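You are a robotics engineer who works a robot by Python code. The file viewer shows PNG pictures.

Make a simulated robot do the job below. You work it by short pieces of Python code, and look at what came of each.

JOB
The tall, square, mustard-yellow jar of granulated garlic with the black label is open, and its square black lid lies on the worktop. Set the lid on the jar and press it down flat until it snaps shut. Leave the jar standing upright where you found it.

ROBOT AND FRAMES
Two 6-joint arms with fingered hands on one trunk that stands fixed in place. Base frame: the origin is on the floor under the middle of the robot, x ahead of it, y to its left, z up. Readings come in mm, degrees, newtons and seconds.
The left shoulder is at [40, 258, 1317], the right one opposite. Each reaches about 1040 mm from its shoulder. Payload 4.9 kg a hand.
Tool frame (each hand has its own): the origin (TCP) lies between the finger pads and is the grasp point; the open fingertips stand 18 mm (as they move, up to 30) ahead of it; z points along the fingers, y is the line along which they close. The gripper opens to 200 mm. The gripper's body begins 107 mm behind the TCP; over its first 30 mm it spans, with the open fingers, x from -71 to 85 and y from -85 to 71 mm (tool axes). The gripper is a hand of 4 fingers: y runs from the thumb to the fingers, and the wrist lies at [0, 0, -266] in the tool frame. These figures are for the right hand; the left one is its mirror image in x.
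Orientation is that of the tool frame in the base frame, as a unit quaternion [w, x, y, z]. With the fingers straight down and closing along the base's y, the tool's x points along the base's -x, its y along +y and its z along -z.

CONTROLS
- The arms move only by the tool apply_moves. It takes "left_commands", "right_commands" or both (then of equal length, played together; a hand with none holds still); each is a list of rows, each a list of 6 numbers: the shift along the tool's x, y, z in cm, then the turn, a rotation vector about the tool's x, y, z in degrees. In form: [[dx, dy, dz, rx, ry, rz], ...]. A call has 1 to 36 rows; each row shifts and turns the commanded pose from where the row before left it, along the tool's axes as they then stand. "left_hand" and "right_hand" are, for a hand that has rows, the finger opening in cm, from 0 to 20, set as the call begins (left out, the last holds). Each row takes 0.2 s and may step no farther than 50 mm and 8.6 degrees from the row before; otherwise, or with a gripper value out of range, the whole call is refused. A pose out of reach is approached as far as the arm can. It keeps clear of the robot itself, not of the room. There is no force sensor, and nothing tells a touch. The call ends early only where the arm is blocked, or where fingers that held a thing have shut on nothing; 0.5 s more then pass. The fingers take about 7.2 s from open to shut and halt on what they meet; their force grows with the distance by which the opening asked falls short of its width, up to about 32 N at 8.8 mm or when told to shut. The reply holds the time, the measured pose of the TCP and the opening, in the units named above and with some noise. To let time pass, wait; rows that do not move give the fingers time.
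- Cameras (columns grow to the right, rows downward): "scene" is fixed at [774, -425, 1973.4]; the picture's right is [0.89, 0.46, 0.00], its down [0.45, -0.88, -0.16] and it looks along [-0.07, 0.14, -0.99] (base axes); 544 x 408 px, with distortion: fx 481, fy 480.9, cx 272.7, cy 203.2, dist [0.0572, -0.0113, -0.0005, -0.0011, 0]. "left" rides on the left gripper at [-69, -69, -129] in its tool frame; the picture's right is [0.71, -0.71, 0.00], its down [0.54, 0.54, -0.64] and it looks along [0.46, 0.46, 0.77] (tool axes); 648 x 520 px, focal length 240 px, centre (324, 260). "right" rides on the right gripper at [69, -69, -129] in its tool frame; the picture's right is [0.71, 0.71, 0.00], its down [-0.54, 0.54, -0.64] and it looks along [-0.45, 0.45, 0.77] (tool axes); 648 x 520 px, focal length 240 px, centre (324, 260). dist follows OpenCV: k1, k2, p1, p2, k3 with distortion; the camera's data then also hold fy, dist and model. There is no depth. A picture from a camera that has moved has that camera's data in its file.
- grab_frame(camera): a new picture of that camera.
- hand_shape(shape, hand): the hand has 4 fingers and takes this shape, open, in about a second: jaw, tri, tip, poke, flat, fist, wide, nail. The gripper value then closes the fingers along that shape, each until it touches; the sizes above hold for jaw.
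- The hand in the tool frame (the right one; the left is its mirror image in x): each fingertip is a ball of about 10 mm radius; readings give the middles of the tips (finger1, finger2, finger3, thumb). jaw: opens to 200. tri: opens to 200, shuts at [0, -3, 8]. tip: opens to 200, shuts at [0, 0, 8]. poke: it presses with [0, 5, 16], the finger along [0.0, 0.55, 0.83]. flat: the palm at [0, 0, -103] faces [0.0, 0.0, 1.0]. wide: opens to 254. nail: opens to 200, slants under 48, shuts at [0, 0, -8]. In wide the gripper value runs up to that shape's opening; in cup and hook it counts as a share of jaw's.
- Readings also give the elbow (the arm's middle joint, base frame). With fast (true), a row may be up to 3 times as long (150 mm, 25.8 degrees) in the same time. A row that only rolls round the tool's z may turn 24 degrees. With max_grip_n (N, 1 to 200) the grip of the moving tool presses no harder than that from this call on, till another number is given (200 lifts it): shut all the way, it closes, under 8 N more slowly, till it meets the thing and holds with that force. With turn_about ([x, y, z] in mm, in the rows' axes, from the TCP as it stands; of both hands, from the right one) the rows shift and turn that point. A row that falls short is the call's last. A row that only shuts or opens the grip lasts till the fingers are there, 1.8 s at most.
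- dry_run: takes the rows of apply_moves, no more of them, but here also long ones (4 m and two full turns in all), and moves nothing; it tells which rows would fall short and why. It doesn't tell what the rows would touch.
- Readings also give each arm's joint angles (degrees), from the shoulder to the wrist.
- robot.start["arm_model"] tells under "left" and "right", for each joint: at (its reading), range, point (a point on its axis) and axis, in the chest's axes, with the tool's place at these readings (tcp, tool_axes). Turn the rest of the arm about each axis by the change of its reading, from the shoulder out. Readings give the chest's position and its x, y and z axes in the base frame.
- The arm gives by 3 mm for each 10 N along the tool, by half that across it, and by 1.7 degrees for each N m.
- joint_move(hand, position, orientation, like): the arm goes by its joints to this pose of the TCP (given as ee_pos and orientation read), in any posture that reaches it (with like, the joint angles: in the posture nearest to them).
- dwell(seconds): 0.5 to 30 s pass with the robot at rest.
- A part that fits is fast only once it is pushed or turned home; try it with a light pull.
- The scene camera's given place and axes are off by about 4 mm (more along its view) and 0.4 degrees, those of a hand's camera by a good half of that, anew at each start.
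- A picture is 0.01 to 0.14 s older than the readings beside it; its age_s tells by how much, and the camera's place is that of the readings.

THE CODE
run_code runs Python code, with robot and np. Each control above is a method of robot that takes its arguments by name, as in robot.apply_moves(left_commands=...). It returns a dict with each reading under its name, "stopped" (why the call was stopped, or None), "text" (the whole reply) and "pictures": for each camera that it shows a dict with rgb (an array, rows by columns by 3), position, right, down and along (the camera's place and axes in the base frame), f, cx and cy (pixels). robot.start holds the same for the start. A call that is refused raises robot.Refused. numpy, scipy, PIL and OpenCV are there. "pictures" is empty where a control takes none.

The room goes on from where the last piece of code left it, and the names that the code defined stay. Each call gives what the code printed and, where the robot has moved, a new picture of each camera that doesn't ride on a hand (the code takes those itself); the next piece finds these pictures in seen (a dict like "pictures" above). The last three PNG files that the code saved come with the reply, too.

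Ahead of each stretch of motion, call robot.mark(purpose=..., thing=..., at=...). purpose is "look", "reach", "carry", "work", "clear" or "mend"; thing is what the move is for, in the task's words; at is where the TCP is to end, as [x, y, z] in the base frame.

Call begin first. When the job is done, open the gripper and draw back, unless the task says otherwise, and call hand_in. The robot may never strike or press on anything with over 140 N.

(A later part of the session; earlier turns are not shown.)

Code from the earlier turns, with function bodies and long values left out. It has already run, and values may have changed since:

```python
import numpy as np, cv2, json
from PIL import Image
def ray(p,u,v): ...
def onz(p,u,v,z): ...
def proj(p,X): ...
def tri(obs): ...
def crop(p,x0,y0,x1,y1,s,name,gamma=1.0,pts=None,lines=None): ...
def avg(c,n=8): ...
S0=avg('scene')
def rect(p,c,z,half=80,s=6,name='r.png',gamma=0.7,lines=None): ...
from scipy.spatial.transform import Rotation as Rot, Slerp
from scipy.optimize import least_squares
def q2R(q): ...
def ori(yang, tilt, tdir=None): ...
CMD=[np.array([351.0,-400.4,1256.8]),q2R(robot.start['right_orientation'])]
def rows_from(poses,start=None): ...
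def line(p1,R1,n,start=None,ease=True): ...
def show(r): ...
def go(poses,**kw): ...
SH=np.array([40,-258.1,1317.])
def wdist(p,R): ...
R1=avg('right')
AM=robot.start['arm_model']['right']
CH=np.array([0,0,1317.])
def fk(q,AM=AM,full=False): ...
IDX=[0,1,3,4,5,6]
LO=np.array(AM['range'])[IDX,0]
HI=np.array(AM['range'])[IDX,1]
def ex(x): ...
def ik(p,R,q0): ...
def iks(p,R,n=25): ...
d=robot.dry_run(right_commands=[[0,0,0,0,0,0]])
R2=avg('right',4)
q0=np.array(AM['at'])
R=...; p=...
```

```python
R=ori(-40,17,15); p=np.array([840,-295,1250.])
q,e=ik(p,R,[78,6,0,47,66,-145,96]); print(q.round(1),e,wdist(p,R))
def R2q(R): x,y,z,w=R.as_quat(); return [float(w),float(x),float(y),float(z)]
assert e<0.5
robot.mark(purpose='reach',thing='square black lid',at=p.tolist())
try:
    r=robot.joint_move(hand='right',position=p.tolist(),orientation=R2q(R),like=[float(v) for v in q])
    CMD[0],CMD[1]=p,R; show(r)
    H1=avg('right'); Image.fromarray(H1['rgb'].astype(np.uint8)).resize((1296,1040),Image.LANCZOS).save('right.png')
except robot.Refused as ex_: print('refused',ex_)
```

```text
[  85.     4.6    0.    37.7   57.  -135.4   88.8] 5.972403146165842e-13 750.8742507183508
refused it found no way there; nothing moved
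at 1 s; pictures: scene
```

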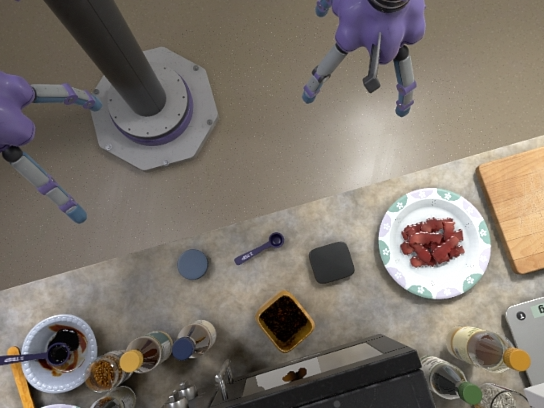

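```python
import time
qh=q.copy(); ph,Rh=p.copy(),R
AX=[np.array(a)/max(np.linalg.norm(a),1e-9) for a in AM['axis']]; PT=np.array(AM['point'])
def fkb(Q):
    n=len(Q);Rm=np.tile(np.eye(3),(n,1,1));t=np.zeros((n,3));pts={}
    for i in IDX:
        pts[i]=Rm@PT[i]+t+CH
        Ri=Rot.from_rotvec(np.radians(Q[:,i]-AM['at'][i])[:,None]*AX[i]).as_matrix()
        t=np.einsum('nij,nj->ni',Rm,PT[i]-Ri@PT[i])+t; Rm=Rm@Ri
    return Rm@np.array(AM['tcp'])+t+CH, Rm@np.array(AM['tool_axes']).T, pts
TIP=np.array([[146,0,-8],[0,110,8],[-146,0,-8],[0,-110,8],[69,-69,-129]],float)
RL=q2R(robot.start['left_orientation']); LP=np.array(robot.start['left_ee_pos'])+RL.apply([[110,0,8],[0,110,8],[-110,0,8],[0,-110,8],[-69,-69,-129],[0,-90,-60],[-90,0,-60],[0,-50,-200],[0,-50,-266],[30,-50,-300]])
def segdist(P,a,b):
    d=b-a;t=np.clip((P-a)@d/(d@d),0,1);return np.linalg.norm(P-a-t[:,None]*d,axis=1)
ts=np.linspace(0,1,15)[:,None]
def ev(x,pr=False):
    qv=ex(x);Q=np.r_[q0+(qv-q0)*ts,qv+(qh-qv)*ts]
    P_,M,pts=fkb(Q); T=P_[:,None]+np.einsum('nij,kj->nki',M,TIP)
    L=lambda A:np.linalg.norm(np.diff(A,axis=0),axis=-1).sum(0)
    dev=segdist(P_[:15],P_[0],P_[14]).max(); sink=min(P_[0,2],P_[14,2])-P_[:15,2].min()
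    dl=np.linalg.norm(T[:,:,None]-LP,axis=-1).min(); low=T[...,2].min()
    c=L(P_)+L(T).mean()+0.7*L(pts[5])+0.3*L(pts[3])+np.abs(np.diff(Q,axis=0)).sum()*0.5
    pen=max(0,dev-175)+max(0,sink-30)+max(0,110-dl)+max(0,1185-low)+max(0,1230-pts[5][:,2].min())
    if pr:
        print('cost',c,'dev',dev,'sink',sink,'left',dl,'low',low,'len',L(P_),L(pts[5]))
        for i in range(0,30,2): print(Q[i].round(0),P_[i].round(0),M[i][:,2].round(2),pts[5][i].round(0),pts[3][i].round(0))
    return c+20*pen
from scipy.optimize import differential_evolution
b=list(zip(LO+5,HI-5)); b[1]=(0,65); b[4]=(-150,-30)
t0=time.time(); s=differential_evolution(ev,b,seed=1,maxiter=60,popsize=12,polish=False); print(time.time()-t0)
qv=ex(s.x); print(qv.round(1)); ev(s.x,True)
```

```text
0.9045588970184326
[ 43.4   0.1   0.   91.6 -73.3 -30.6  96.8]
cost 3343.9039595825084 dev 96.25835924277476 sink 0.0 left 103.41430325109995 low 1187.0281718436524 len 1064.5863441651436 743.2149389659874
[ 24. 114.   0. 128. -96. 117. 112.] [ 351. -400. 1257.] [ 0.  0. -1.] [ 351. -400. 1523.] [   9. -599. 1470.]
[ 26.  98.   0. 123. -93.  96. 110.] [ 465. -354. 1278.] [ 0.34  0.33 -0.88] [ 374. -443. 1512.] [  47. -628. 1377.]
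[ 29.  82.   0. 117. -90.  75. 107.] [ 561. -313. 1343.] [ 0.58  0.61 -0.53] [ 406. -475. 1485.] [  95. -627. 1285.]
[ 32.  65.   0. 112. -86.  54. 105.] [ 633. -299. 1430.] [ 0.7   0.71 -0.06] [ 447. -488. 1447.] [ 151. -597. 1202.]
[ 35.  49.   0. 107. -83.  33. 103.] [ 685. -320. 1506.] [0.72 0.58 0.38] [ 495. -475. 1404.] [ 207. -540. 1135.]
[ 38.  33.   0. 102. -80.  12. 101.] [ 728. -360. 1543.] [0.69 0.27 0.67] [ 546. -433. 1364.] [ 258. -459. 1089.]
[ 41.  16.   0.  97. -77. -10.  99.] [ 770. -389. 1532.] [ 0.67 -0.11  0.74] [ 592. -359. 1336.] [ 298. -363. 1066.]
[ 43.   0.   0.  92. -73. -31.  97.] [ 806. -375. 1482.] [ 0.68 -0.44  0.58] [ 625. -259. 1326.] [ 320. -259. 1068.]
[ 46.   0.   0.  88. -64. -38.  96.] [ 829. -400. 1464.] [ 0.71 -0.52  0.48] [ 641. -261. 1336.] [ 333. -261. 1083.]
[ 52.   1.   0.  80. -45. -53.  95.] [ 872. -432. 1414.] [ 0.75 -0.62  0.21] [ 672. -267. 1358.] [ 355. -265. 1115.]
[ 58.   2.   0.  72. -27. -68.  94.] [ 904. -440. 1357.] [ 0.77 -0.63 -0.1 ] [ 698. -274. 1382.] [ 374. -269. 1149.]
[ 64.   2.   0.  65.  -8. -83.  93.] [ 919. -423. 1302.] [ 0.75 -0.53 -0.4 ] [ 720. -282. 1408.] [ 390. -273. 1184.]
[ 70.   3.   0.  57.  10. -98.  92.] [ 914. -390. 1262.] [ 0.66 -0.37 -0.65] [ 739. -290. 1435.] [ 402. -278. 1221.]
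[  76.    4.    0.   49.   29. -113.   90.] [ 893. -349. 1242.] [ 0.53 -0.19 -0.83] [ 753. -300. 1462.] [ 409. -282. 1259.]
[  82.    4.    0.   42.   48. -128.   89.] [ 859. -311. 1243.] [ 0.37 -0.   -0.93] [ 762. -310. 1490.] [ 413. -286. 1298.]
at 1 s; pictures: none, as the robot has not moved
```

```python
ph=np.array([838,-305,1235.]); Rh=ori(-40,15,15); qh,e=ik(ph,Rh,qh); print(qh.round(1),e)
def ev2(x):
    qv=ex(x);Q=np.r_[q0+(qv-q0)*ts,qv+(qh-qv)*ts]
    P_,M,pts=fkb(Q); T=(P_[:,None]+np.einsum('nij,kj->nki',M,TIP)).reshape(-1,3)
    dep=((T[:,0]-258)*.685-(T[:,1]+707)*.729).max()
    return ev(x)+20*max(0,dep-235)+20*max(0,proj(S0,T)[:,1].max()-385)
best=None
for sd in range(4):
    s=differential_evolution(ev2,b,seed=sd,maxiter=120,popsize=12,polish=False,tol=1e-4); print(s.fun,s.x.round(0))
    if best is None or s.fun<best.fun: best=s
qv=ex(best.x); ev(best.x,True); print(ev2(best.x)-ev(best.x))
```

```text
[  85.3    5.2    0.    35.1   56.  -134.8   87.4] 4.230495764645217e-13
3652.099417581165 [ 39.   4. 117.  20. -32. 109.]
3664.018825444153 [ 39.  10. 121.  33. -40.  35.]
3662.5688614838273 [ 39.  10. 123.  31. -43.  37.]
3664.274631417826 [ 39.  10. 123.  31. -44.  38.]
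cost 3619.492482150755 dev 174.96106786170049 sink 0.7734381766251772 left 108.3696532284795 low 1185.138631548014 len 1267.0440960264232 598.488810648971
[ 24. 114.   0. 128. -96. 117. 112.] [ 351. -400. 1257.] [ 0.  0. -1.] [ 351. -400. 1523.] [   9. -599. 1470.]
[ 26.  98.   0. 126. -80.  96. 111.] [ 409. -291. 1273.] [ 0.16  0.49 -0.86] [ 366. -421. 1501.] [  46. -627. 1381.]
[ 28.  83.   0. 125. -63.  74. 111.] [ 445. -199. 1358.] [ 0.23  0.87 -0.44] [ 385. -430. 1475.] [  91. -628. 1291.]
[ 30.  67.   0. 123. -46.  53. 110.] [ 467. -170. 1480.] [0.22 0.97 0.12] [ 408. -427. 1448.] [ 141. -602. 1208.]
[ 32.  51.   0. 122. -30.  32. 110.] [ 497. -207. 1584.] [0.24 0.76 0.61] [ 433. -409. 1423.] [ 191. -550. 1138.]
[ 34.  36.   0. 120. -13.  11. 109.] [ 553. -271. 1628.] [0.36 0.39 0.85] [ 457. -376. 1403.] [ 238. -476. 1085.]
[ 36.  20.   0. 119.   3. -10. 109.] [ 630. -300. 1609.] [0.57 0.12 0.81] [ 478. -331. 1394.] [ 274. -387. 1055.]
[ 39.   4.   0. 117.  20. -32. 109.] [ 699. -250. 1560.] [0.78 0.1  0.62] [ 492. -275. 1395.] [ 298. -287. 1047.]
[ 42.   5.   0. 111.  23. -39. 107.] [ 752. -251. 1533.] [0.86 0.1  0.49] [ 522. -279. 1402.] [ 313. -288. 1062.]
[ 49.   5.   0. 100.  28. -54. 104.] [ 837. -253. 1472.] [0.97 0.12 0.21] [ 579. -285. 1416.] [ 341. -288. 1095.]
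[ 55.   5.   0.  88.  33. -68. 101.] [ 892. -256. 1408.] [ 0.99  0.14 -0.08] [ 629. -293. 1430.] [ 364. -289. 1132.]
[ 62.   5.   0.  76.  38. -83.  98.] [ 918. -261. 1347.] [ 0.92  0.15 -0.37] [ 674. -300. 1445.] [ 384. -290. 1171.]
[ 69.   5.   0.  64.  43. -98.  95.] [ 918. -269. 1297.] [ 0.78  0.15 -0.61] [ 711. -307. 1459.] [ 398. -290. 1212.]
[  75.    5.    0.   53.   48. -113.   92.] [ 896. -280. 1260.] [ 0.58  0.13 -0.8 ] [ 741. -314. 1473.] [ 408. -291. 1254.]
[  82.    5.    0.   41.   53. -127.   89.] [ 860. -295. 1239.] [ 0.36  0.09 -0.93] [ 763. -320. 1486.] [ 413. -291. 1297.]
0.0
at 1 s; pictures: none, as the robot has not moved
```

```python
qv=np.array([40,4,0,111,8,-32,105.]); print(ev2(qv[IDX]),ev(qv[IDX]))
pv,Rv=fk(qv); print(pv)
n=18; tt=np.linspace(0,1,n+1)[1:]; tt=0.75*tt+0.25*(tt*tt*(3-2*tt))
leg2=[fk(qv+(qh-qv)*t) for t in tt]
rw=np.array(rows_from(leg2,[pv,Rv])); print(np.linalg.norm(rw[:,:3],axis=1).max(),np.linalg.norm(rw[:,3:],axis=1).max())
assert np.linalg.norm(rw[:,:3],axis=1).max()<5 and np.linalg.norm(rw[:,3:],axis=1).max()<8.5
robot.mark(purpose='reach',thing='square black lid',at=ph.tolist())
try:
    r=robot.joint_move(hand='right',position=pv.tolist(),orientation=R2q(Rv),like=[float(v) for v in qv])
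    CMD[0],CMD[1]=pv,Rv; show(r)
    d=robot.dry_run(right_commands=rows_from(leg2)); print(d['text'])
    if r['stopped'] is None and d['text'].startswith('every row'):
        r=go(leg2)
        H1=avg('right'); Image.fromarray(H1['rgb'].astype(np.uint8)).resize((1296,1040),Image.LANCZOS).save('right.png')
except robot.Refused as ex_: print('refused',ex_)
```

```text
4076.5266042707563 3801.0593412049784
[ 748.14314488 -278.75124622 1530.8998174 ]
3.521196186927777 7.517806845076129
refused it found no way there; nothing moved
at 1 s; pictures: scene
```

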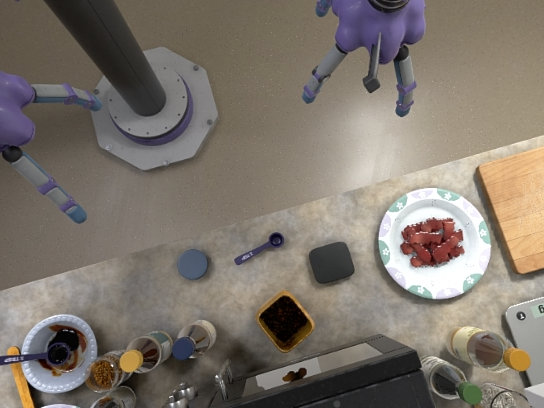

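```python
tf=np.linspace(0,1,41)[:,None]
def info(qv,qa=q0):
    Q=qa+(qv-qa)*tf;P_,M,pts=fkb(Q)
    T=P_[:,None]+np.einsum('nij,kj->nki',M,TIP)
    sl=Slerp([0,1],Rot.from_matrix(M[[0,-1]]))(tf[:,0])
    return dict(end=P_[-1].round(0),dev=segdist(P_,P_[0],P_[-1]).max().round(0),devt=np.linalg.norm(P_-(P_[0]+(P_[-1]-P_[0])*tf),axis=1).max().round(0),sink=(min(P_[0,2],P_[-1,2])-P_[:,2].min()).round(0),ang=np.degrees((Rot.from_matrix(M)*sl.inv()).magnitude()).max().round(0),left=np.linalg.norm(T[:,:,None]-LP,axis=-1).min().round(0),dep=((T[...,0]-258)*.685-(T[...,1]+707)*.729).max().round(0))
for qv_ in [[40,4,0,111,8,-32,105.],[36,6,0,112,-20,-28,105.],[36,6,0,112,-50,-25,105.],[30,8,0,110,-50,-20,105.],[30,8,0,100,-50,-20,105.],[43,0,0,92,-73,-31,97.]]:
    print(qv_,info(np.array(qv_)))
```

```text
[40, 4, 0, 111, 8, -32, 105.0] {'end': array([ 748., -279., 1531.]), 'dev': np.float64(182.0), 'devt': np.float64(199.0), 'sink': np.float64(2.0), 'ang': np.float64(65.0), 'left': np.float64(125.0), 'dep': np.float64(110.0)}
[36, 6, 0, 112, -20, -28, 105.0] {'end': array([ 731., -334., 1514.]), 'dev': np.float64(177.0), 'devt': np.float64(195.0), 'sink': np.float64(3.0), 'ang': np.float64(56.0), 'left': np.float64(149.0), 'dep': np.float64(144.0)}
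[36, 6, 0, 112, -50, -25, 105.0] {'end': array([ 696., -361., 1543.]), 'dev': np.float64(164.0), 'devt': np.float64(186.0), 'sink': np.float64(3.0), 'ang': np.float64(49.0), 'left': np.float64(159.0), 'dep': np.float64(153.0)}
[30, 8, 0, 110, -50, -20, 105.0] {'end': array([ 728., -353., 1469.]), 'dev': np.float64(155.0), 'devt': np.float64(175.0), 'sink': np.float64(5.0), 'ang': np.float64(47.0), 'left': np.float64(149.0), 'dep': np.float64(169.0)}
[30, 8, 0, 100, -50, -20, 105.0] {'end': array([ 798., -369., 1380.]), 'dev': np.float64(151.0), 'devt': np.float64(168.0), 'sink': np.float64(3.0), 'ang': np.float64(48.0), 'left': np.float64(142.0), 'dep': np.float64(220.0)}
[43, 0, 0, 92, -73, -31, 97.0] {'end': array([ 804., -376., 1479.]), 'dev': np.float64(99.0), 'devt': np.float64(158.0), 'sink': np.float64(0.0), 'ang': np.float64(51.0), 'left': np.float64(141.0), 'dep': np.float64(214.0)}
at 1 s; pictures: none, as the robot has not moved
```

```python
qv=np.array([36,4,0,104,-58,-25,102.]); print(info(qv))
pv,Rv=fk(qv)
def mkleg2(qv,n=18):
    pv,Rv=fk(qv)
    tt=np.linspace(0,1,n+1)[1:]; tt=0.75*tt+0.25*(tt*tt*(3-2*tt))
    sl=Slerp([0,1],Rot.concatenate([Rv,Rh])); out=[]
    for t in tt:
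        w=fk(qv+(qh-qv)*t,full=True)[2][5]; R=sl(min(t,1)); out.append((w+R.apply([0,0,265.8]),R))
    out[-1]=(ph.copy(),Rh); return out
leg2=mkleg2(qv); qq=qv; ok=True
for a,B in leg2:
    qq,e=ik(a,B,qq); T=a+B.apply(TIP); dep=((T[:,0]-258)*.685-(T[:,1]+707)*.729).max()
    print(a.round(0),qq.round(0),round(e,2),'dep',dep.round(0),'v',proj(S0,T)[:,1].max().round(0),'low',T[:,2].min().round(0))
    ok&= e<.5 and dep<300 and T[:,2].min()>1170
rw=np.array(rows_from(leg2,[pv,Rv])); print(np.linalg.norm(rw[:,:3],axis=1).max(),np.linalg.norm(rw[:,3:],axis=1).max())
assert ok and np.linalg.norm(rw[:,:3],axis=1).max()<5 and np.linalg.norm(rw[:,3:],axis=1).max()<8.5
robot.mark(purpose='reach',thing='square black lid',at=ph.tolist())
try:
    r=robot.joint_move(hand='right',position=pv.tolist(),orientation=R2q(Rv),like=[float(v) for v in qv])
    CMD[0],CMD[1]=pv,Rv; show(r)
    d=robot.dry_run(right_commands=rows_from(leg2)); print(d['text'])
    if r['stopped'] is None and d['text'].startswith('every row'):
        r=go(leg2)
        H1=avg('right'); Image.fromarray(H1['rgb'].astype(np.uint8)).resize((1296,1040),Image.LANCZOS).save('right.png')
except robot.Refused as ex_: print('refused',ex_)
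```

```text
{'end': array([ 754., -366., 1486.]), 'dev': np.float64(138.0), 'devt': np.float64(169.0), 'sink': np.float64(2.0), 'ang': np.float64(50.0), 'left': np.float64(144.0), 'dep': np.float64(186.0)}
[ 784. -367. 1472.] [ 38.   4.   0. 101. -47. -27.  93.] 0.0 dep 201.0 v 333.0 low 1385.0
[ 814. -368. 1457.] [ 41.   4.   0.  98. -37. -30.  85.] 0.0 dep 216.0 v 340.0 low 1367.0
[ 844. -368. 1440.] [ 43.   4.   0.  94. -27. -34.  78.] 0.0 dep 231.0 v 345.0 low 1348.0
[ 871. -367. 1420.] [ 46.   4.   0.  90. -19. -39.  73.] 0.0 dep 243.0 v 349.0 low 1328.0
[ 896. -366. 1399.] [ 49.   4.   0.  86. -11. -44.  70.] 0.0 dep 252.0 v 351.0 low 1307.0
[ 917. -363. 1377.] [ 52.   4.   0.  82.  -5. -50.  67.] 0.0 dep 258.0 v 351.0 low 1286.0
[ 934. -360. 1355.] [ 55.   4.   0.  78.   1. -56.  66.] 0.0 dep 260.0 v 355.0 low 1265.0
[ 946. -356. 1333.] [ 58.   5.   0.  74.   7. -63.  65.] 0.0 dep 273.0 v 360.0 low 1246.0
[ 953. -351. 1312.] [ 61.   5.   0.  70.  12. -69.  65.] 0.0 dep 284.0 v 362.0 low 1227.0
[ 954. -346. 1292.] [ 64.   5.   0.  65.  17. -76.  66.] 0.0 dep 289.0 v 361.0 low 1210.0
[ 950. -340. 1275.] [ 67.   5.   0.  61.  21. -84.  67.] 0.0 dep 291.0 v 357.0 low 1198.0
[ 942. -335. 1261.] [ 70.   5.   0.  57.  26. -91.  68.] 0.0 dep 288.0 v 351.0 low 1189.0
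[ 930. -329. 1249.] [ 73.   5.   0.  53.  31. -98.  70.] 0.0 dep 281.0 v 344.0 low 1184.0
[ 915. -323. 1241.] [  76.    5.    0.   49.   35. -106.   73.] 0.0 dep 271.0 v 335.0 low 1183.0
[ 897. -318. 1235.] [  78.    5.    0.   45.   40. -113.   76.] 0.0 dep 258.0 v 326.0 low 1186.0
[ 877. -313. 1233.] [  81.    5.    0.   41.   45. -120.   79.] 0.0 dep 244.0 v 317.0 low 1192.0
[ 858. -309. 1233.] [  83.    5.    0.   38.   50. -128.   83.] 0.0 dep 229.0 v 307.0 low 1201.0
[ 838. -305. 1235.] [  85.    5.    0.   35.   56. -135.   87.] 0.0 dep 213.0 v 299.0 low 1211.0
3.430511045068361 7.323994935506905
refused it found no way there; nothing moved
at 1 s; pictures: scene
```

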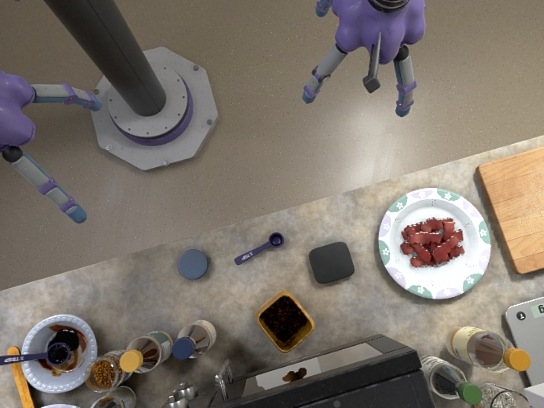

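```python
robot.mark(purpose='reach',thing='square black lid',at=ph.tolist())
for fr in [0.92,0.72,0.6,0.5,0.4]:
    qa=q0+(qv-q0)*fr; pa,Ra=fk(qa); print(fr,qa.round(0),info(qa))
    try:
        r=robot.joint_move(hand='right',position=pa.tolist(),orientation=R2q(Ra),like=[float(v) for v in qa])
        CMD[0],CMD[1]=pa,Ra; show(r); break
    except robot.Refused as ex_: print('refused',ex_)
```

```text
0.92 [ 35.  13.   0. 106. -61. -14. 103.] {'end': array([ 730., -361., 1519.]), 'dev': np.float64(132.0), 'devt': np.float64(152.0), 'sink': np.float64(2.0), 'ang': np.float64(41.0), 'left': np.float64(144.0), 'dep': np.float64(184.0)}
refused it found no way there; nothing moved
0.72 [ 33.  35.   0. 111. -69.  15. 105.] {'end': array([ 671., -300., 1538.]), 'dev': np.float64(108.0), 'devt': np.float64(112.0), 'sink': np.float64(2.0), 'ang': np.float64(23.0), 'left': np.float64(145.0), 'dep': np.float64(120.0)}
refused it found no way there; nothing moved
0.6 [ 31.  48.   0. 113. -73.  32. 106.] {'end': array([ 638., -261., 1500.]), 'dev': np.float64(85.0), 'devt': np.float64(87.0), 'sink': np.float64(2.0), 'ang': np.float64(15.0), 'left': np.float64(172.0), 'dep': np.float64(67.0)}
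refused it found no way there; nothing moved
0.5 [ 30.  59.   0. 116. -77.  46. 107.] {'end': array([ 610., -244., 1447.]), 'dev': np.float64(64.0), 'devt': np.float64(65.0), 'sink': np.float64(2.0), 'ang': np.float64(10.0), 'left': np.float64(182.0), 'dep': np.float64(28.0)}
refused it found no way there; nothing moved
0.4 [ 29.  70.   0. 118. -81.  60. 108.] {'end': array([ 576., -248., 1385.]), 'dev': np.float64(44.0), 'devt': np.float64(44.0), 'sink': np.float64(2.0), 'ang': np.float64(6.0), 'left': np.float64(205.0), 'dep': np.float64(2.0)}
stopped None
t 4.3
right_ee_pos [575.7, -247.8, 1386.3]
right_orientation [0.352, 0.018, 0.78, 0.517]
right_gripper_width 199.3
right_fingertips [[146.6, -0.6, -13.8], [-0.5, 109.5, 8.3], [-146.4, -0.1, -12.8], [0.8, -109.8, 8.2]]
right_joint angles [7.9, 109.9, 0.0, 118.2, -9.6, 34.3, 66.7]
right_elbow [58.1, -608.6, 1448.1]
cmd [ 575.7 -248.1 1385.4] pos err [-0.   0.3  0.9] rot err [ 0.03 -0.16 -0.04]
at 4 s; pictures: scene
```

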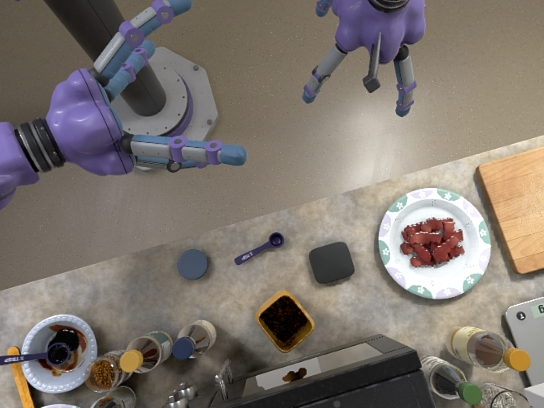

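```python
V1=avg('right',4); Image.fromarray(V1['rgb'].astype(np.uint8)).resize((1296,1040),Image.LANCZOS).save('right.png')
qn=np.array(r['right_joint angles'])
for fr in [0.4,0.5,0.6]:
    qa=q0+(qv-q0)*fr; pa,Ra=fk(qa)
    for s_ in iks(pa,Ra,30): print(fr,s_.round(0),{k:v for k,v in info(s_).items() if k in('dev','devt','sink','ang')})
print('hover')
for s_ in iks(ph,Rh,30): print(s_.round(0),info(s_,qn))
for qa in [[29,70,0,118,90,150,0],[29,60,0,118,90,150,0],[29,50,0,118,90,150,0],[29,80,0,118,90,160,0],[70,70,0,60,100,160,0]]:
    pa,Ra=fk(np.array(qa,float)); print(qa,[s_.round(0).tolist() for s_ in iks(pa,Ra,20)])
    print('   ',robot.dry_run(right_commands=rows_from(line(pa,Ra,20)))['text'].split('\n')[0])
```

```text
0.4 [ 29.  70.   0. 118. -81.  60. 108.] {'dev': np.float64(44.0), 'devt': np.float64(44.0), 'sink': np.float64(2.0), 'ang': np.float64(6.0)}
0.4 [ 29.  70.   0. 118. 131. -60. -40.] {'dev': np.float64(227.0), 'devt': np.float64(292.0), 'sink': np.float64(0.0), 'ang': np.float64(79.0)}
0.4 [  8. 110.   0. 118. -10.  34.  67.] {'dev': np.float64(80.0), 'devt': np.float64(80.0), 'sink': np.float64(4.0), 'ang': np.float64(22.0)}
0.5 [ 30.  59.   0. 116. -77.  46. 107.] {'dev': np.float64(64.0), 'devt': np.float64(65.0), 'sink': np.float64(2.0), 'ang': np.float64(10.0)}
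0.5 [ 30.  59.   0. 116. 127. -46. -49.] {'dev': np.float64(204.0), 'devt': np.float64(267.0), 'sink': np.float64(0.0), 'ang': np.float64(78.0)}
0.5 [  -3.  121.    0.  116. -107.  -43. -148.] {'dev': np.float64(150.0), 'devt': np.float64(165.0), 'sink': np.float64(3.0), 'ang': np.float64(178.0)}
0.5 [ -3. 121.   0. 116.  51.  43.  10.] {'dev': np.float64(158.0), 'devt': np.float64(159.0), 'sink': np.float64(3.0), 'ang': np.float64(45.0)}
0.6 [ 31.  48.   0. 113. -73.  32. 106.] {'dev': np.float64(85.0), 'devt': np.float64(87.0), 'sink': np.float64(2.0), 'ang': np.float64(15.0)}
0.6 [ 31.  48.   0. 113. 123. -32. -58.] {'dev': np.float64(211.0), 'devt': np.float64(254.0), 'sink': np.float64(0.0), 'ang': np.float64(79.0)}
0.6 [ -12.  132.    0.  113.  -66.  -69. -160.] {'dev': np.float64(138.0), 'devt': np.float64(151.0), 'sink': np.float64(5.0), 'ang': np.float64(180.0)}
0.6 [-12. 132.   0. 113.  76.  69. -17.] {'dev': np.float64(206.0), 'devt': np.float64(210.0), 'sink': np.float64(3.0), 'ang': np.float64(59.0)}
hover
[ 85.   5.   0.  35. 135. 135. 167.] {'end': array([ 838., -305., 1235.]), 'dev': np.float64(663.0), 'devt': np.float64(703.0), 'sink': np.float64(21.0), 'ang': np.float64(177.0), 'left': np.float64(108.0), 'dep': np.float64(445.0)}
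[  85.    5.    0.   35.   56. -135.   87.] {'end': array([ 838., -305., 1235.]), 'dev': np.float64(584.0), 'devt': np.float64(585.0), 'sink': np.float64(26.0), 'ang': np.float64(83.0), 'left': np.float64(108.0), 'dep': np.float64(479.0)}
[29, 70, 0, 118, 90, 150, 0] [[29.0, 70.0, 0.0, 118.0, 90.0, 150.0, 0.0], [29.0, 70.0, 0.0, 118.0, 34.0, -150.0, -56.0], [8.0, 110.0, 0.0, 118.0, 89.0, -162.0, -4.0]]
    right hand would fall short: row 17, 18, 19, 20 (row 17: joint 4 at its end (1 is at the shoulder); short by 12.0 mm and 4.0 degrees; another posture of the arm reaches the last pose)
[29, 60, 0, 118, 90, 150, 0] [[29.0, 60.0, 0.0, 118.0, 90.0, 150.0, -0.0], [29.0, 60.0, 0.0, 118.0, 34.0, -150.0, -56.0], [-1.0, 120.0, 0.0, 118.0, 160.0, 142.0, 65.0], [-1.0, 120.0, 0.0, 118.0, 91.0, -142.0, -4.0]]
    right hand would fall short: row 18, 19, 20 (row 18: joint 4 at its end (1 is at the shoulder); short by 13.0 mm and 4.0 degrees; another posture of the arm reaches the last pose)
[29, 50, 0, 118, 90, 150, 0] [[29.0, 50.0, 0.0, 118.0, 90.0, 150.0, 0.0], [29.0, 50.0, 0.0, 118.0, 34.0, -150.0, -56.0], [-9.0, 130.0, 0.0, 118.0, 92.0, -121.0, -5.0]]
    right hand would fall short: row 20 (row 20: joint 4 at its end (1 is at the shoulder); short by 12.0 mm and 4.0 degrees; another posture of the arm reaches the last pose)
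[29, 80, 0, 118, 90, 160, 0] [[29.0, 80.0, 0.0, 118.0, 90.0, 160.0, -0.0], [29.0, 80.0, 0.0, 118.0, 51.0, -160.0, -39.0]]
    right hand would fall short: row 17, 18, 19, 20 (row 17: joint 4 at its end (1 is at the shoulder); short by 20.0 mm and 6.0 degrees; another posture of the arm reaches the last pose)
[70, 70, 0, 60, 100, 160, 0] [[11.0, 110.0, 0.0, 60.0, -161.0, 127.0, 56.0], [11.0, 110.0, 0.0, 60.0, 110.0, -127.0, -34.0], [70.0, 70.0, 0.0, 60.0, 100.0, 160.0, -0.0], [70.0, 70.0, 0.0, 60.0, 61.0, -160.0, -39.0]]
    right hand would fall short: row 2, 3, 4, 5, 6, 7, 8, 9, 10 (row 2: the arm can't take that pose from this posture; short by 27.0 mm and 4.0 degrees; another posture of the arm reaches the last pose)
at 4 s; pictures: scene, right.png
```

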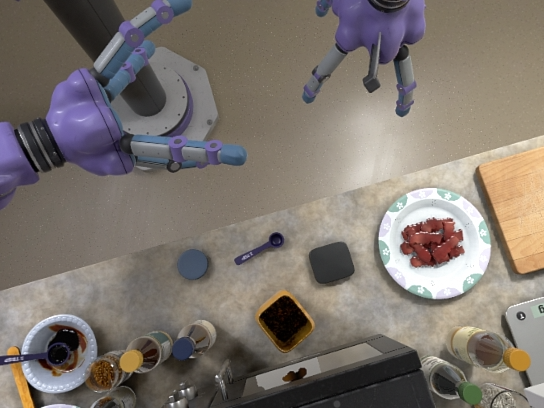

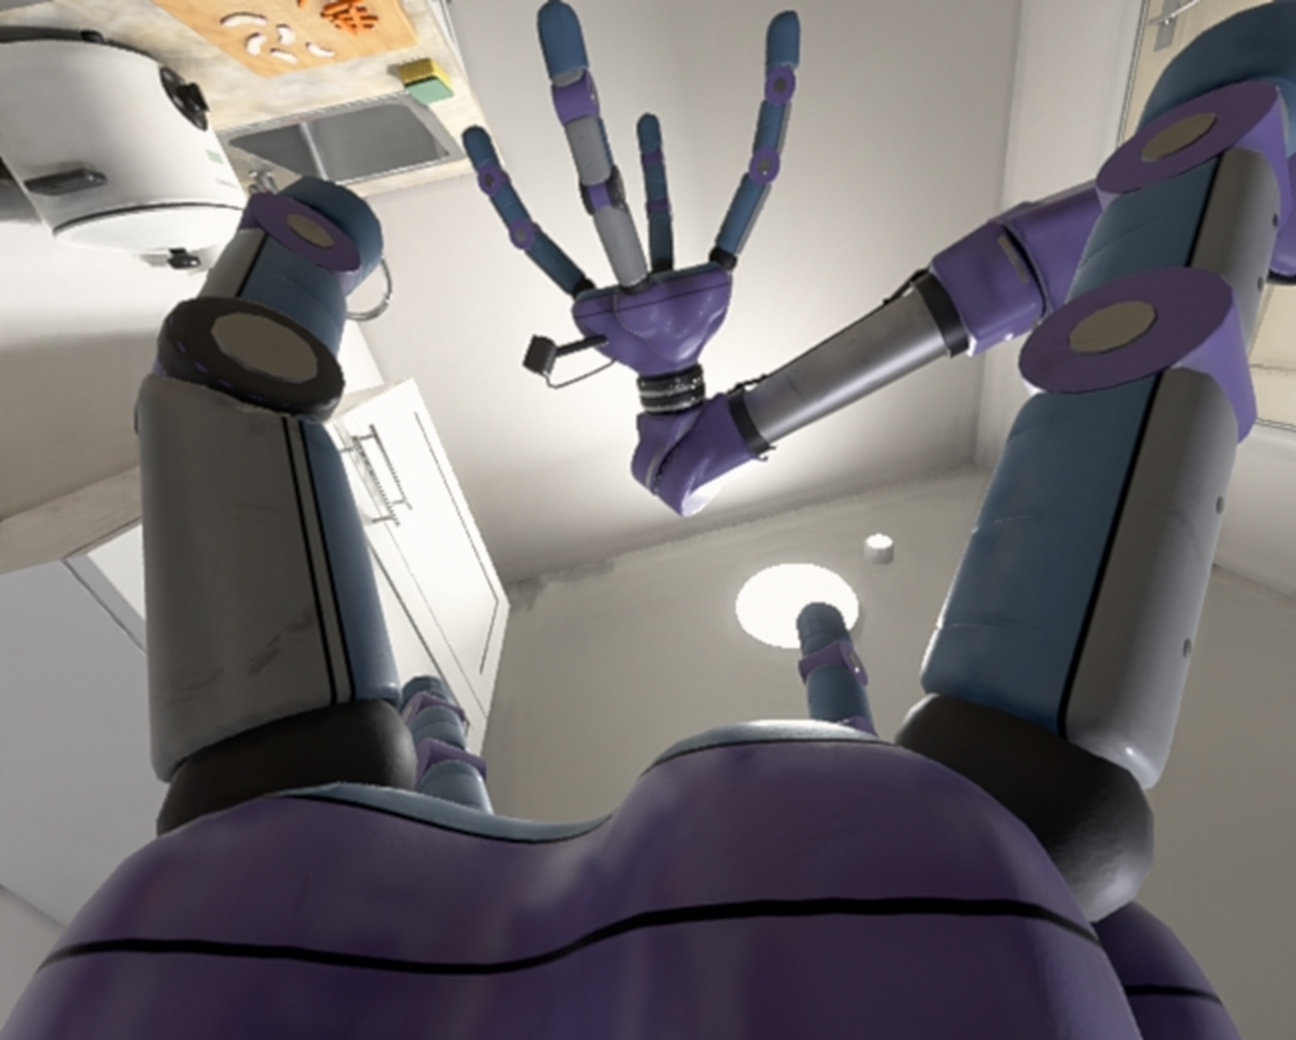

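```python
def lowpath(qa,qb):
    Q=qa+(qb-qa)*tf;P_,M,pts=fkb(Q);T=P_[:,None]+np.einsum('nij,kj->nki',M,TIP)
    return T[...,2].min(1)[::4].round(0), [segdist(T[:,k],T[0,k],T[-1,k]).max().round(0) for k in range(5)],[segdist(T[:,k],P_[0],P_[-1]).max().round(0) for k in range(5)],pts[3][:,2].min().round(0)
for qb in [[29,70,0,118,-81,60,108],[8,110,0,118,-10,34,67],[30,59,0,116,-77,46,107],[-3,121,0,116,51,43,10]]:
    print(qb,*lowpath(q0,np.array(qb,float)))
DEP=lambda P:(P[...,0]-258)*.685-(P[...,1]+707)*.729
ALG=lambda P:(P[...,0]-258)*.729+(P[...,1]+707)*.685
e_=onz(V1,235,84,900); print('counter end',e_,DEP(e_),ALG(e_))
for u,v in [(207,189),(255,303)]:
    o,d_=ray(V1,u,v)
    for L in [1200,1600,2000,2400]: X=o+d_*L; print((u,v),L,X.round(0),DEP(X).round(0),ALG(X).round(0))
for u,v in [(0,286),(32,279),(70,260)]:
    o,d_=ray(V1,u,v)
    for L in [600,800,1000]: X=o+d_*L; print((u,v),L,X.round(0),DEP(X).round(0),ALG(X).round(0))
```

```text
[29, 70, 0, 118, -81, 60, 108] [1249. 1234. 1223. 1216. 1215. 1218. 1226. 1238. 1255. 1275. 1298.] [np.float64(42.0), np.float64(44.0), np.float64(58.0), np.float64(58.0), np.float64(35.0)] [np.float64(146.0), np.float64(110.0), np.float64(146.0), np.float64(118.0), np.float64(162.0)] 1221.0
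[8, 110, 0, 118, -10, 34, 67] [1249. 1231. 1217. 1209. 1208. 1213. 1226. 1242. 1261. 1280. 1296.] [np.float64(37.0), np.float64(91.0), np.float64(126.0), np.float64(83.0), np.float64(28.0)] [np.float64(151.0), np.float64(153.0), np.float64(146.0), np.float64(110.0), np.float64(162.0)] 1448.0
[30, 59, 0, 116, -77, 46, 107] [1249. 1230. 1218. 1214. 1216. 1227. 1244. 1267. 1295. 1325. 1339.] [np.float64(62.0), np.float64(66.0), np.float64(84.0), np.float64(83.0), np.float64(50.0)] [np.float64(146.0), np.float64(110.0), np.float64(146.0), np.float64(133.0), np.float64(162.0)] 1167.0
[-3, 121, 0, 116, 51, 43, 10] [1249. 1226. 1212. 1211. 1224. 1249. 1281. 1314. 1340. 1342. 1334.] [np.float64(92.0), np.float64(179.0), np.float64(234.0), np.float64(171.0), np.float64(55.0)] [np.float64(211.0), np.float64(236.0), np.float64(146.0), np.float64(140.0), np.float64(162.0)] 1470.0
counter end [2060.47035649  836.63510768  900.        ] 109.38220069444492 2371.390938638343
(207, 189) 1200 [1558.  148. 1413.] 268.0 1533.0
(207, 189) 1600 [1920.  316. 1444.] 393.0 1912.0
(207, 189) 2000 [2281.  484. 1475.] 517.0 2291.0
(207, 189) 2400 [2643.  653. 1506.] 642.0 2670.0
(255, 303) 1200 [1406.   77. 1938.] 215.0 1374.0
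(255, 303) 1600 [1717.  222. 2144.] 323.0 1700.0
(255, 303) 2000 [2028.  366. 2350.] 430.0 2025.0
(255, 303) 2400 [2339.  511. 2556.] 537.0 2351.0
(0, 286) 600 [1061. -439. 1415.] 354.0 769.0
(0, 286) 800 [1256. -466. 1446.] 508.0 893.0
(0, 286) 1000 [1452. -493. 1477.] 662.0 1017.0
(32, 279) 600 [1063. -409. 1422.] 334.0 791.0
(32, 279) 800 [1259. -426. 1456.] 481.0 923.0
(32, 279) 1000 [1456. -443. 1489.] 628.0 1054.0
(70, 260) 600 [1066. -358. 1415.] 299.0 828.0
(70, 260) 800 [1264. -358. 1447.] 434.0 972.0
(70, 260) 1000 [1461. -358. 1478.] 570.0 1116.0
at 4 s; pictures: none, as the robot has not moved
```

```python
from scipy.interpolate import CubicSpline
def jacb(Q,Lr=300.):
    P_,M,pts=fkb(Q);J=np.zeros((len(Q),6,6))
    for k,i in enumerate(IDX):
        Q2=Q.copy();Q2[:,i]+=.01;P2,M2,_=fkb(Q2)
        J[:,:3,k]=(P2-P_)/np.radians(.01); J[:,3:,k]=Lr*Rot.from_matrix(M2@M.transpose(0,2,1)).as_rotvec()/np.radians(.01)
    return J
N=35;K=5
def mkQ(x):
    return CubicSpline(np.linspace(0,1,K+2),np.array([qn]+[ex(v) for v in x.reshape(K,6)]+[qh]))(np.linspace(0,1,N+1))
def res(x):
    Q=mkQ(x);P_,M,pts=fkb(Q);T=P_[:,None]+np.einsum('nij,kj->nki',M,TIP)
    dq=np.diff(Q,axis=0)[:,IDX];J=jacb((Q[1:]+Q[:-1])/2)
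    A=J.transpose(0,2,1)@J; lam=45.
    nul=np.linalg.solve(A+lam**2*np.eye(6),lam**2*dq[...,None])[...,0]
    dP=np.diff(P_,axis=0);dR=np.degrees(Rot.from_matrix(M[1:]@M[:-1].transpose(0,2,1)).as_rotvec())
    relu=lambda v:np.maximum(v,0).ravel()
    return np.r_[dP.ravel(),0.5*np.diff(pts[5],axis=0).ravel(),4*dR.ravel(),1.5*dq.ravel(),25*nul.ravel(),
      3*relu(DEP(T)-255),3*relu(105-np.linalg.norm(T[:,:,None]-LP,axis=-1).min(2)),3*relu(1195-T[...,2]),
      20*relu(Q[:,IDX]-HI+6),20*relu(LO+6-Q[:,IDX]),3*relu(1030-pts[3][:,2])]
x0=np.array([(qn+(qv-qn)*t)[IDX] for t in (.33,.66,1)]+[(qv+(qh-qv)*t)[IDX] for t in (.33,.66)]); x0[:,3]=np.linspace(0,50,5)
s=least_squares(res,x0.ravel(),max_nfev=150); Qp=mkQ(s.x); print(s.cost)
P_,M,pts=fkb(Qp)
for i in range(0,N+1,1): print(i,Qp[i].round(0),P_[i].round(0),M[i][:,2].round(2),pts[5][i].round(0))
path=[(P_[i],Rot.from_matrix(M[i])) for i in range(1,N+1)]
rw=np.array(rows_from(path)); print(np.linalg.norm(rw[:,:3],axis=1).max(),np.linalg.norm(rw[:,3:],axis=1).max(),np.linalg.norm(rw[:,:3],axis=1).sum())
print(robot.dry_run(right_commands=rw.tolist())['text'])
```

```text
20180.003356380337
0 [  8. 110.   0. 118. -10.  34.  67.] [ 576. -249. 1386.] [ 0.57  0.79 -0.22] [ 425. -459. 1444.]
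1 [  7. 104.   0. 118.  -8.  31.  65.] [ 589. -257. 1385.] [ 0.6   0.79 -0.13] [ 430. -468. 1419.]
2 [  7.  98.   0. 118.  -7.  28.  64.] [ 601. -267. 1383.] [ 0.63  0.78 -0.04] [ 434. -474. 1395.]
3 [  6.  93.   0. 117.  -6.  25.  63.] [ 612. -277. 1382.] [0.66 0.75 0.04] [ 438. -478. 1371.]
4 [  6.  87.   0. 117.  -5.  22.  62.] [ 623. -289. 1380.] [0.68 0.72 0.12] [ 441. -480. 1349.]
5 [  6.  81.   0. 117.  -4.  19.  62.] [ 634. -300. 1378.] [0.71 0.67 0.19] [ 444. -479. 1328.]
6 [  7.  76.   0. 116.  -3.  16.  61.] [ 645. -312. 1376.] [0.74 0.62 0.25] [ 447. -477. 1310.]
7 [  7.  70.   0. 116.  -2.  12.  61.] [ 656. -324. 1374.] [0.77 0.56 0.31] [ 451. -473. 1293.]
8 [  8.  65.   0. 116.  -1.   9.  60.] [ 667. -336. 1372.] [0.79 0.5  0.35] [ 455. -467. 1279.]
9 [  9.  60.   0. 115.   0.   5.  60.] [ 678. -347. 1370.] [0.82 0.43 0.39] [ 460. -460. 1267.]
10 [ 11.  55.   0. 115.   1.   1.  61.] [ 690. -358. 1367.] [0.84 0.35 0.41] [ 466. -452. 1258.]
11 [ 12.  50.   0. 114.   1.  -3.  61.] [ 702. -369. 1364.] [0.86 0.28 0.43] [ 473. -443. 1252.]
12 [ 14.  45.   0. 113.   2.  -8.  62.] [ 715. -379. 1361.] [0.88 0.2  0.43] [ 481. -433. 1248.]
13 [ 16.  41.   0. 112.   3. -12.  63.] [ 728. -388. 1358.] [0.9  0.13 0.42] [ 489. -423. 1247.]
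14 [ 18.  37.   0. 112.   3. -18.  65.] [ 742. -396. 1354.] [0.92 0.06 0.4 ] [ 499. -412. 1249.]
15 [ 20.  33.   0. 110.   4. -23.  66.] [ 757. -402. 1350.] [ 0.93 -0.    0.36] [ 509. -402. 1254.]
16 [ 23.  29.   0. 109.   5. -28.  67.] [ 771. -407. 1346.] [ 0.95 -0.06  0.32] [ 520. -391. 1261.]
17 [ 26.  26.   0. 108.   7. -34.  67.] [ 786. -410. 1341.] [ 0.96 -0.11  0.27] [ 531. -381. 1270.]
18 [ 29.  23.   0. 106.   8. -40.  67.] [ 800. -410. 1335.] [ 0.97 -0.14  0.2 ] [ 543. -372. 1281.]
19 [ 32.  20.   0. 104.  10. -46.  67.] [ 815. -407. 1329.] [ 0.98 -0.17  0.13] [ 555. -362. 1293.]
20 [ 35.  17.   0. 102.  12. -52.  66.] [ 829. -403. 1323.] [ 0.98 -0.18  0.06] [ 568. -354. 1307.]
21 [ 38.  15.   0.  99.  14. -58.  65.] [ 843. -396. 1316.] [ 0.98 -0.19 -0.02] [ 582. -346. 1323.]
22 [ 41.  13.   0.  97.  16. -65.  64.] [ 855. -387. 1310.] [ 0.98 -0.18 -0.11] [ 596. -339. 1338.]
23 [ 45.  11.   0.  94.  19. -71.  64.] [ 867. -378. 1303.] [ 0.97 -0.17 -0.19] [ 610. -332. 1355.]
24 [ 48.  10.   0.  90.  21. -77.  64.] [ 877. -368. 1297.] [ 0.95 -0.16 -0.28] [ 625. -327. 1371.]
25 [ 52.   9.   0.  86.  24. -83.  64.] [ 886. -359. 1290.] [ 0.92 -0.14 -0.37] [ 641. -322. 1388.]
26 [ 55.   8.   0.  82.  26. -88.  65.] [ 892. -351. 1284.] [ 0.88 -0.12 -0.45] [ 657. -319. 1404.]
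27 [ 59.   7.   0.  77.  29. -94.  67.] [ 895. -344. 1277.] [ 0.84 -0.11 -0.53] [ 673. -316. 1419.]
28 [  63.    6.    0.   72.   32. -100.   68.] [ 897. -337. 1271.] [ 0.79 -0.09 -0.61] [ 688. -314. 1434.]
29 [  66.    6.    0.   67.   35. -105.   70.] [ 895. -332. 1266.] [ 0.72 -0.07 -0.69] [ 703. -313. 1448.]
30 [  70.    5.    0.   62.   38. -111.   73.] [ 891. -327. 1260.] [ 0.66 -0.05 -0.75] [ 717. -313. 1460.]
31 [  73.    5.    0.   57.   41. -116.   75.] [ 885. -323. 1255.] [ 0.58 -0.03 -0.81] [ 730. -314. 1471.]
32 [  76.    5.    0.   52.   44. -121.   78.] [ 876. -319. 1250.] [ 0.5  -0.01 -0.86] [ 742. -315. 1480.]
33 [  80.    5.    0.   46.   48. -126.   81.] [ 865. -315. 1245.] [ 0.42  0.01 -0.91] [ 753. -318. 1486.]
34 [  82.    5.    0.   41.   52. -130.   84.] [ 852. -311. 1240.] [ 0.34  0.04 -0.94] [ 763. -320. 1490.]
35 [  85.    5.    0.   35.   56. -135.   87.] [ 838. -305. 1235.] [ 0.25  0.07 -0.97] [ 772. -323. 1492.]
1.6597618203310982 5.845707920631195 51.144780213332794
every row is in reach
right fingertips at the last pose, as now bent (base frame): [[925.0, -195.0, 1279.0], [922.0, -375.0, 1244.0], [745.0, -417.0, 1217.0], [758.0, -233.0, 1211.0]]
at 4 s; pictures: scene
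```

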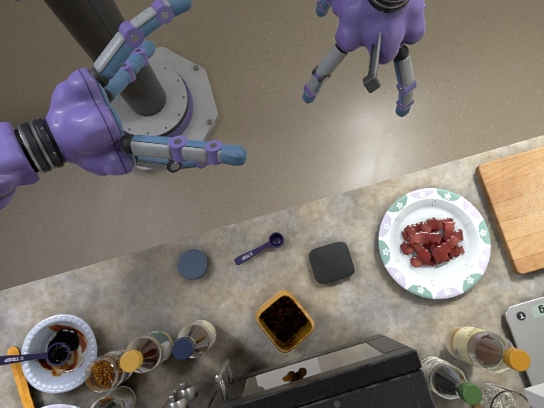

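```python
d=robot.dry_run(right_commands=rw.tolist()+[[0,0,0,0,0,50]]); print(d['text'])
assert d['text'].startswith('every row')
robot.mark(purpose='reach',thing='square black lid',at=ph.tolist())
r=go(path)
def full(p,name='right.png',g=1.0): Image.fromarray((255*(np.clip(p['rgb'],0,255)/255)**g).astype(np.uint8)).resize((p['rgb'].shape[1]*2,p['rgb'].shape[0]*2),Image.LANCZOS).save(name)
H1=avg('right'); full(H1)
```

```text
every row is in reach
right fingertips at the last pose, as now bent (base frame): [[976.0, -307.0, 1284.0], [841.0, -413.0, 1220.0], [694.0, -304.0, 1211.0], [839.0, -195.0, 1235.0]]
stopped None
t 11.8
right_ee_pos [837.1, -305.0, 1234.5]
right_orientation [0.024, 0.899, 0.418, 0.128]
right_gripper_width 199.3
right_fingertips [[146.6, -0.6, -13.8], [-0.5, 109.5, 8.3], [-146.4, -0.1, -12.8], [0.8, -109.8, 8.2]]
right_joint angles [85.4, 5.1, 0.0, 35.0, 55.8, -134.7, 87.4]
right_elbow [412.8, -292.2, 1318.7]
cmd [ 838. -305. 1235.] pos err [-0.9  0.  -0.5] rot err [-0.15 -0.   -0.15]
at 12 s; pictures: scene, right.png
```

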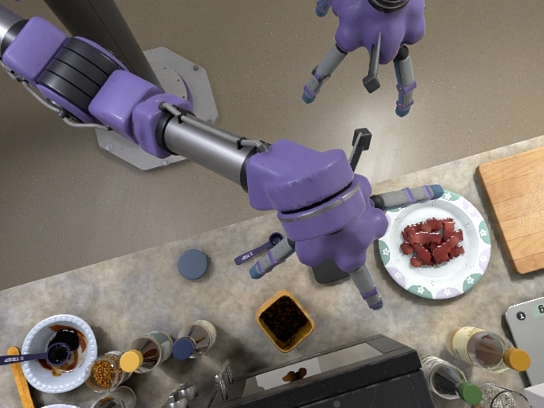

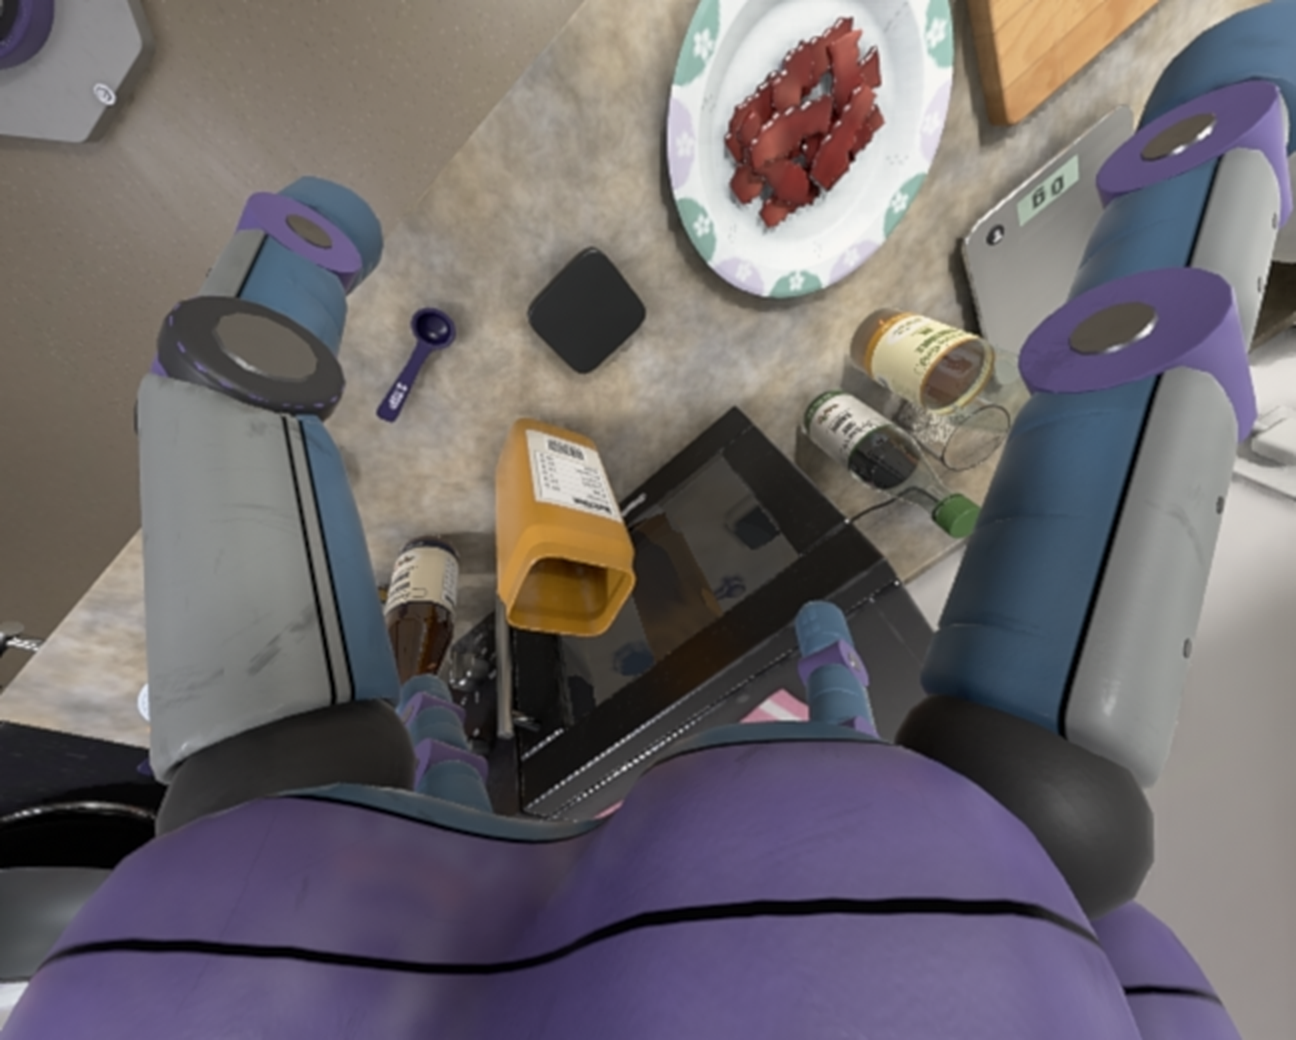

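```python
S1=avg('scene'); rH1=r
print({k:v for k,v in H1.items() if k!='rgb'})
crop(H1,250,110,340,200,11,'a.png',0.5)
crop(H1,230,200,340,330,8,'b.png',0.8)
print('lid',tri([(S0,331,262.5),(H1,293.5,156)]))
print('spoon',tri([(S0,276,239.5),(H1,216,164)]),tri([(S0,236,261.7),(H1,191.5,208.5)]))
print('oven base',tri([(S0,382,334.5),(H1,368,203.5)]))
print('oven top',tri([(S0,417,350),(H1,425,262)]),tri([(S0,421,368),(H1,449,290)]))
print('jar',tri([(S0,285,351.5),(H1,299,317)]))
crop(S1,230,170,460,330,5,'c.png',0.8,pts=proj(S1,np.array(r['right_ee_pos'])+q2R(r['right_orientation']).apply(r['right_fingertips'])))
```

```text
{'position': array([ 797.5, -217.6, 1365.1]), 'right': array([0.9636, 0.0775, 0.2559]), 'down': array([-0.0911, -0.8045,  0.5869]), 'along': array([ 0.2513, -0.5889, -0.7681]), 'f': 240.0, 'cx': 324.0, 'cy': 260.0, 'age_s': 0.039}
lid (array([ 870.33269879, -327.84713479,  901.07877108]), [1.21682338789118, 1.216823387891159])
spoon (array([ 738.33841201, -339.65969136,  913.02608744]), [0.17987560283501822, 0.17987560283490825]) (array([ 681.3133939 , -422.71108834,  902.81443844]), [0.43598034725595425, 0.4359803472560957])
oven base (array([1028.42683149, -415.75227866,  923.27869395]), [0.13610104756173896, 0.1361010475617514])
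oven top (array([1035.93995082, -416.18288939, 1131.72540983]), [4.819638250573994, 4.819638250573941]) (array([1043.3122306 , -434.76333433, 1177.75807179]), [1.6175897224488038, 1.617589722448886])
jar (array([ 846.79665682, -519.48206255, 1114.04550959]), [0.2290843473411572, 0.2290843473414019])
at 12 s; pictures: a.png, b.png, c.png
```

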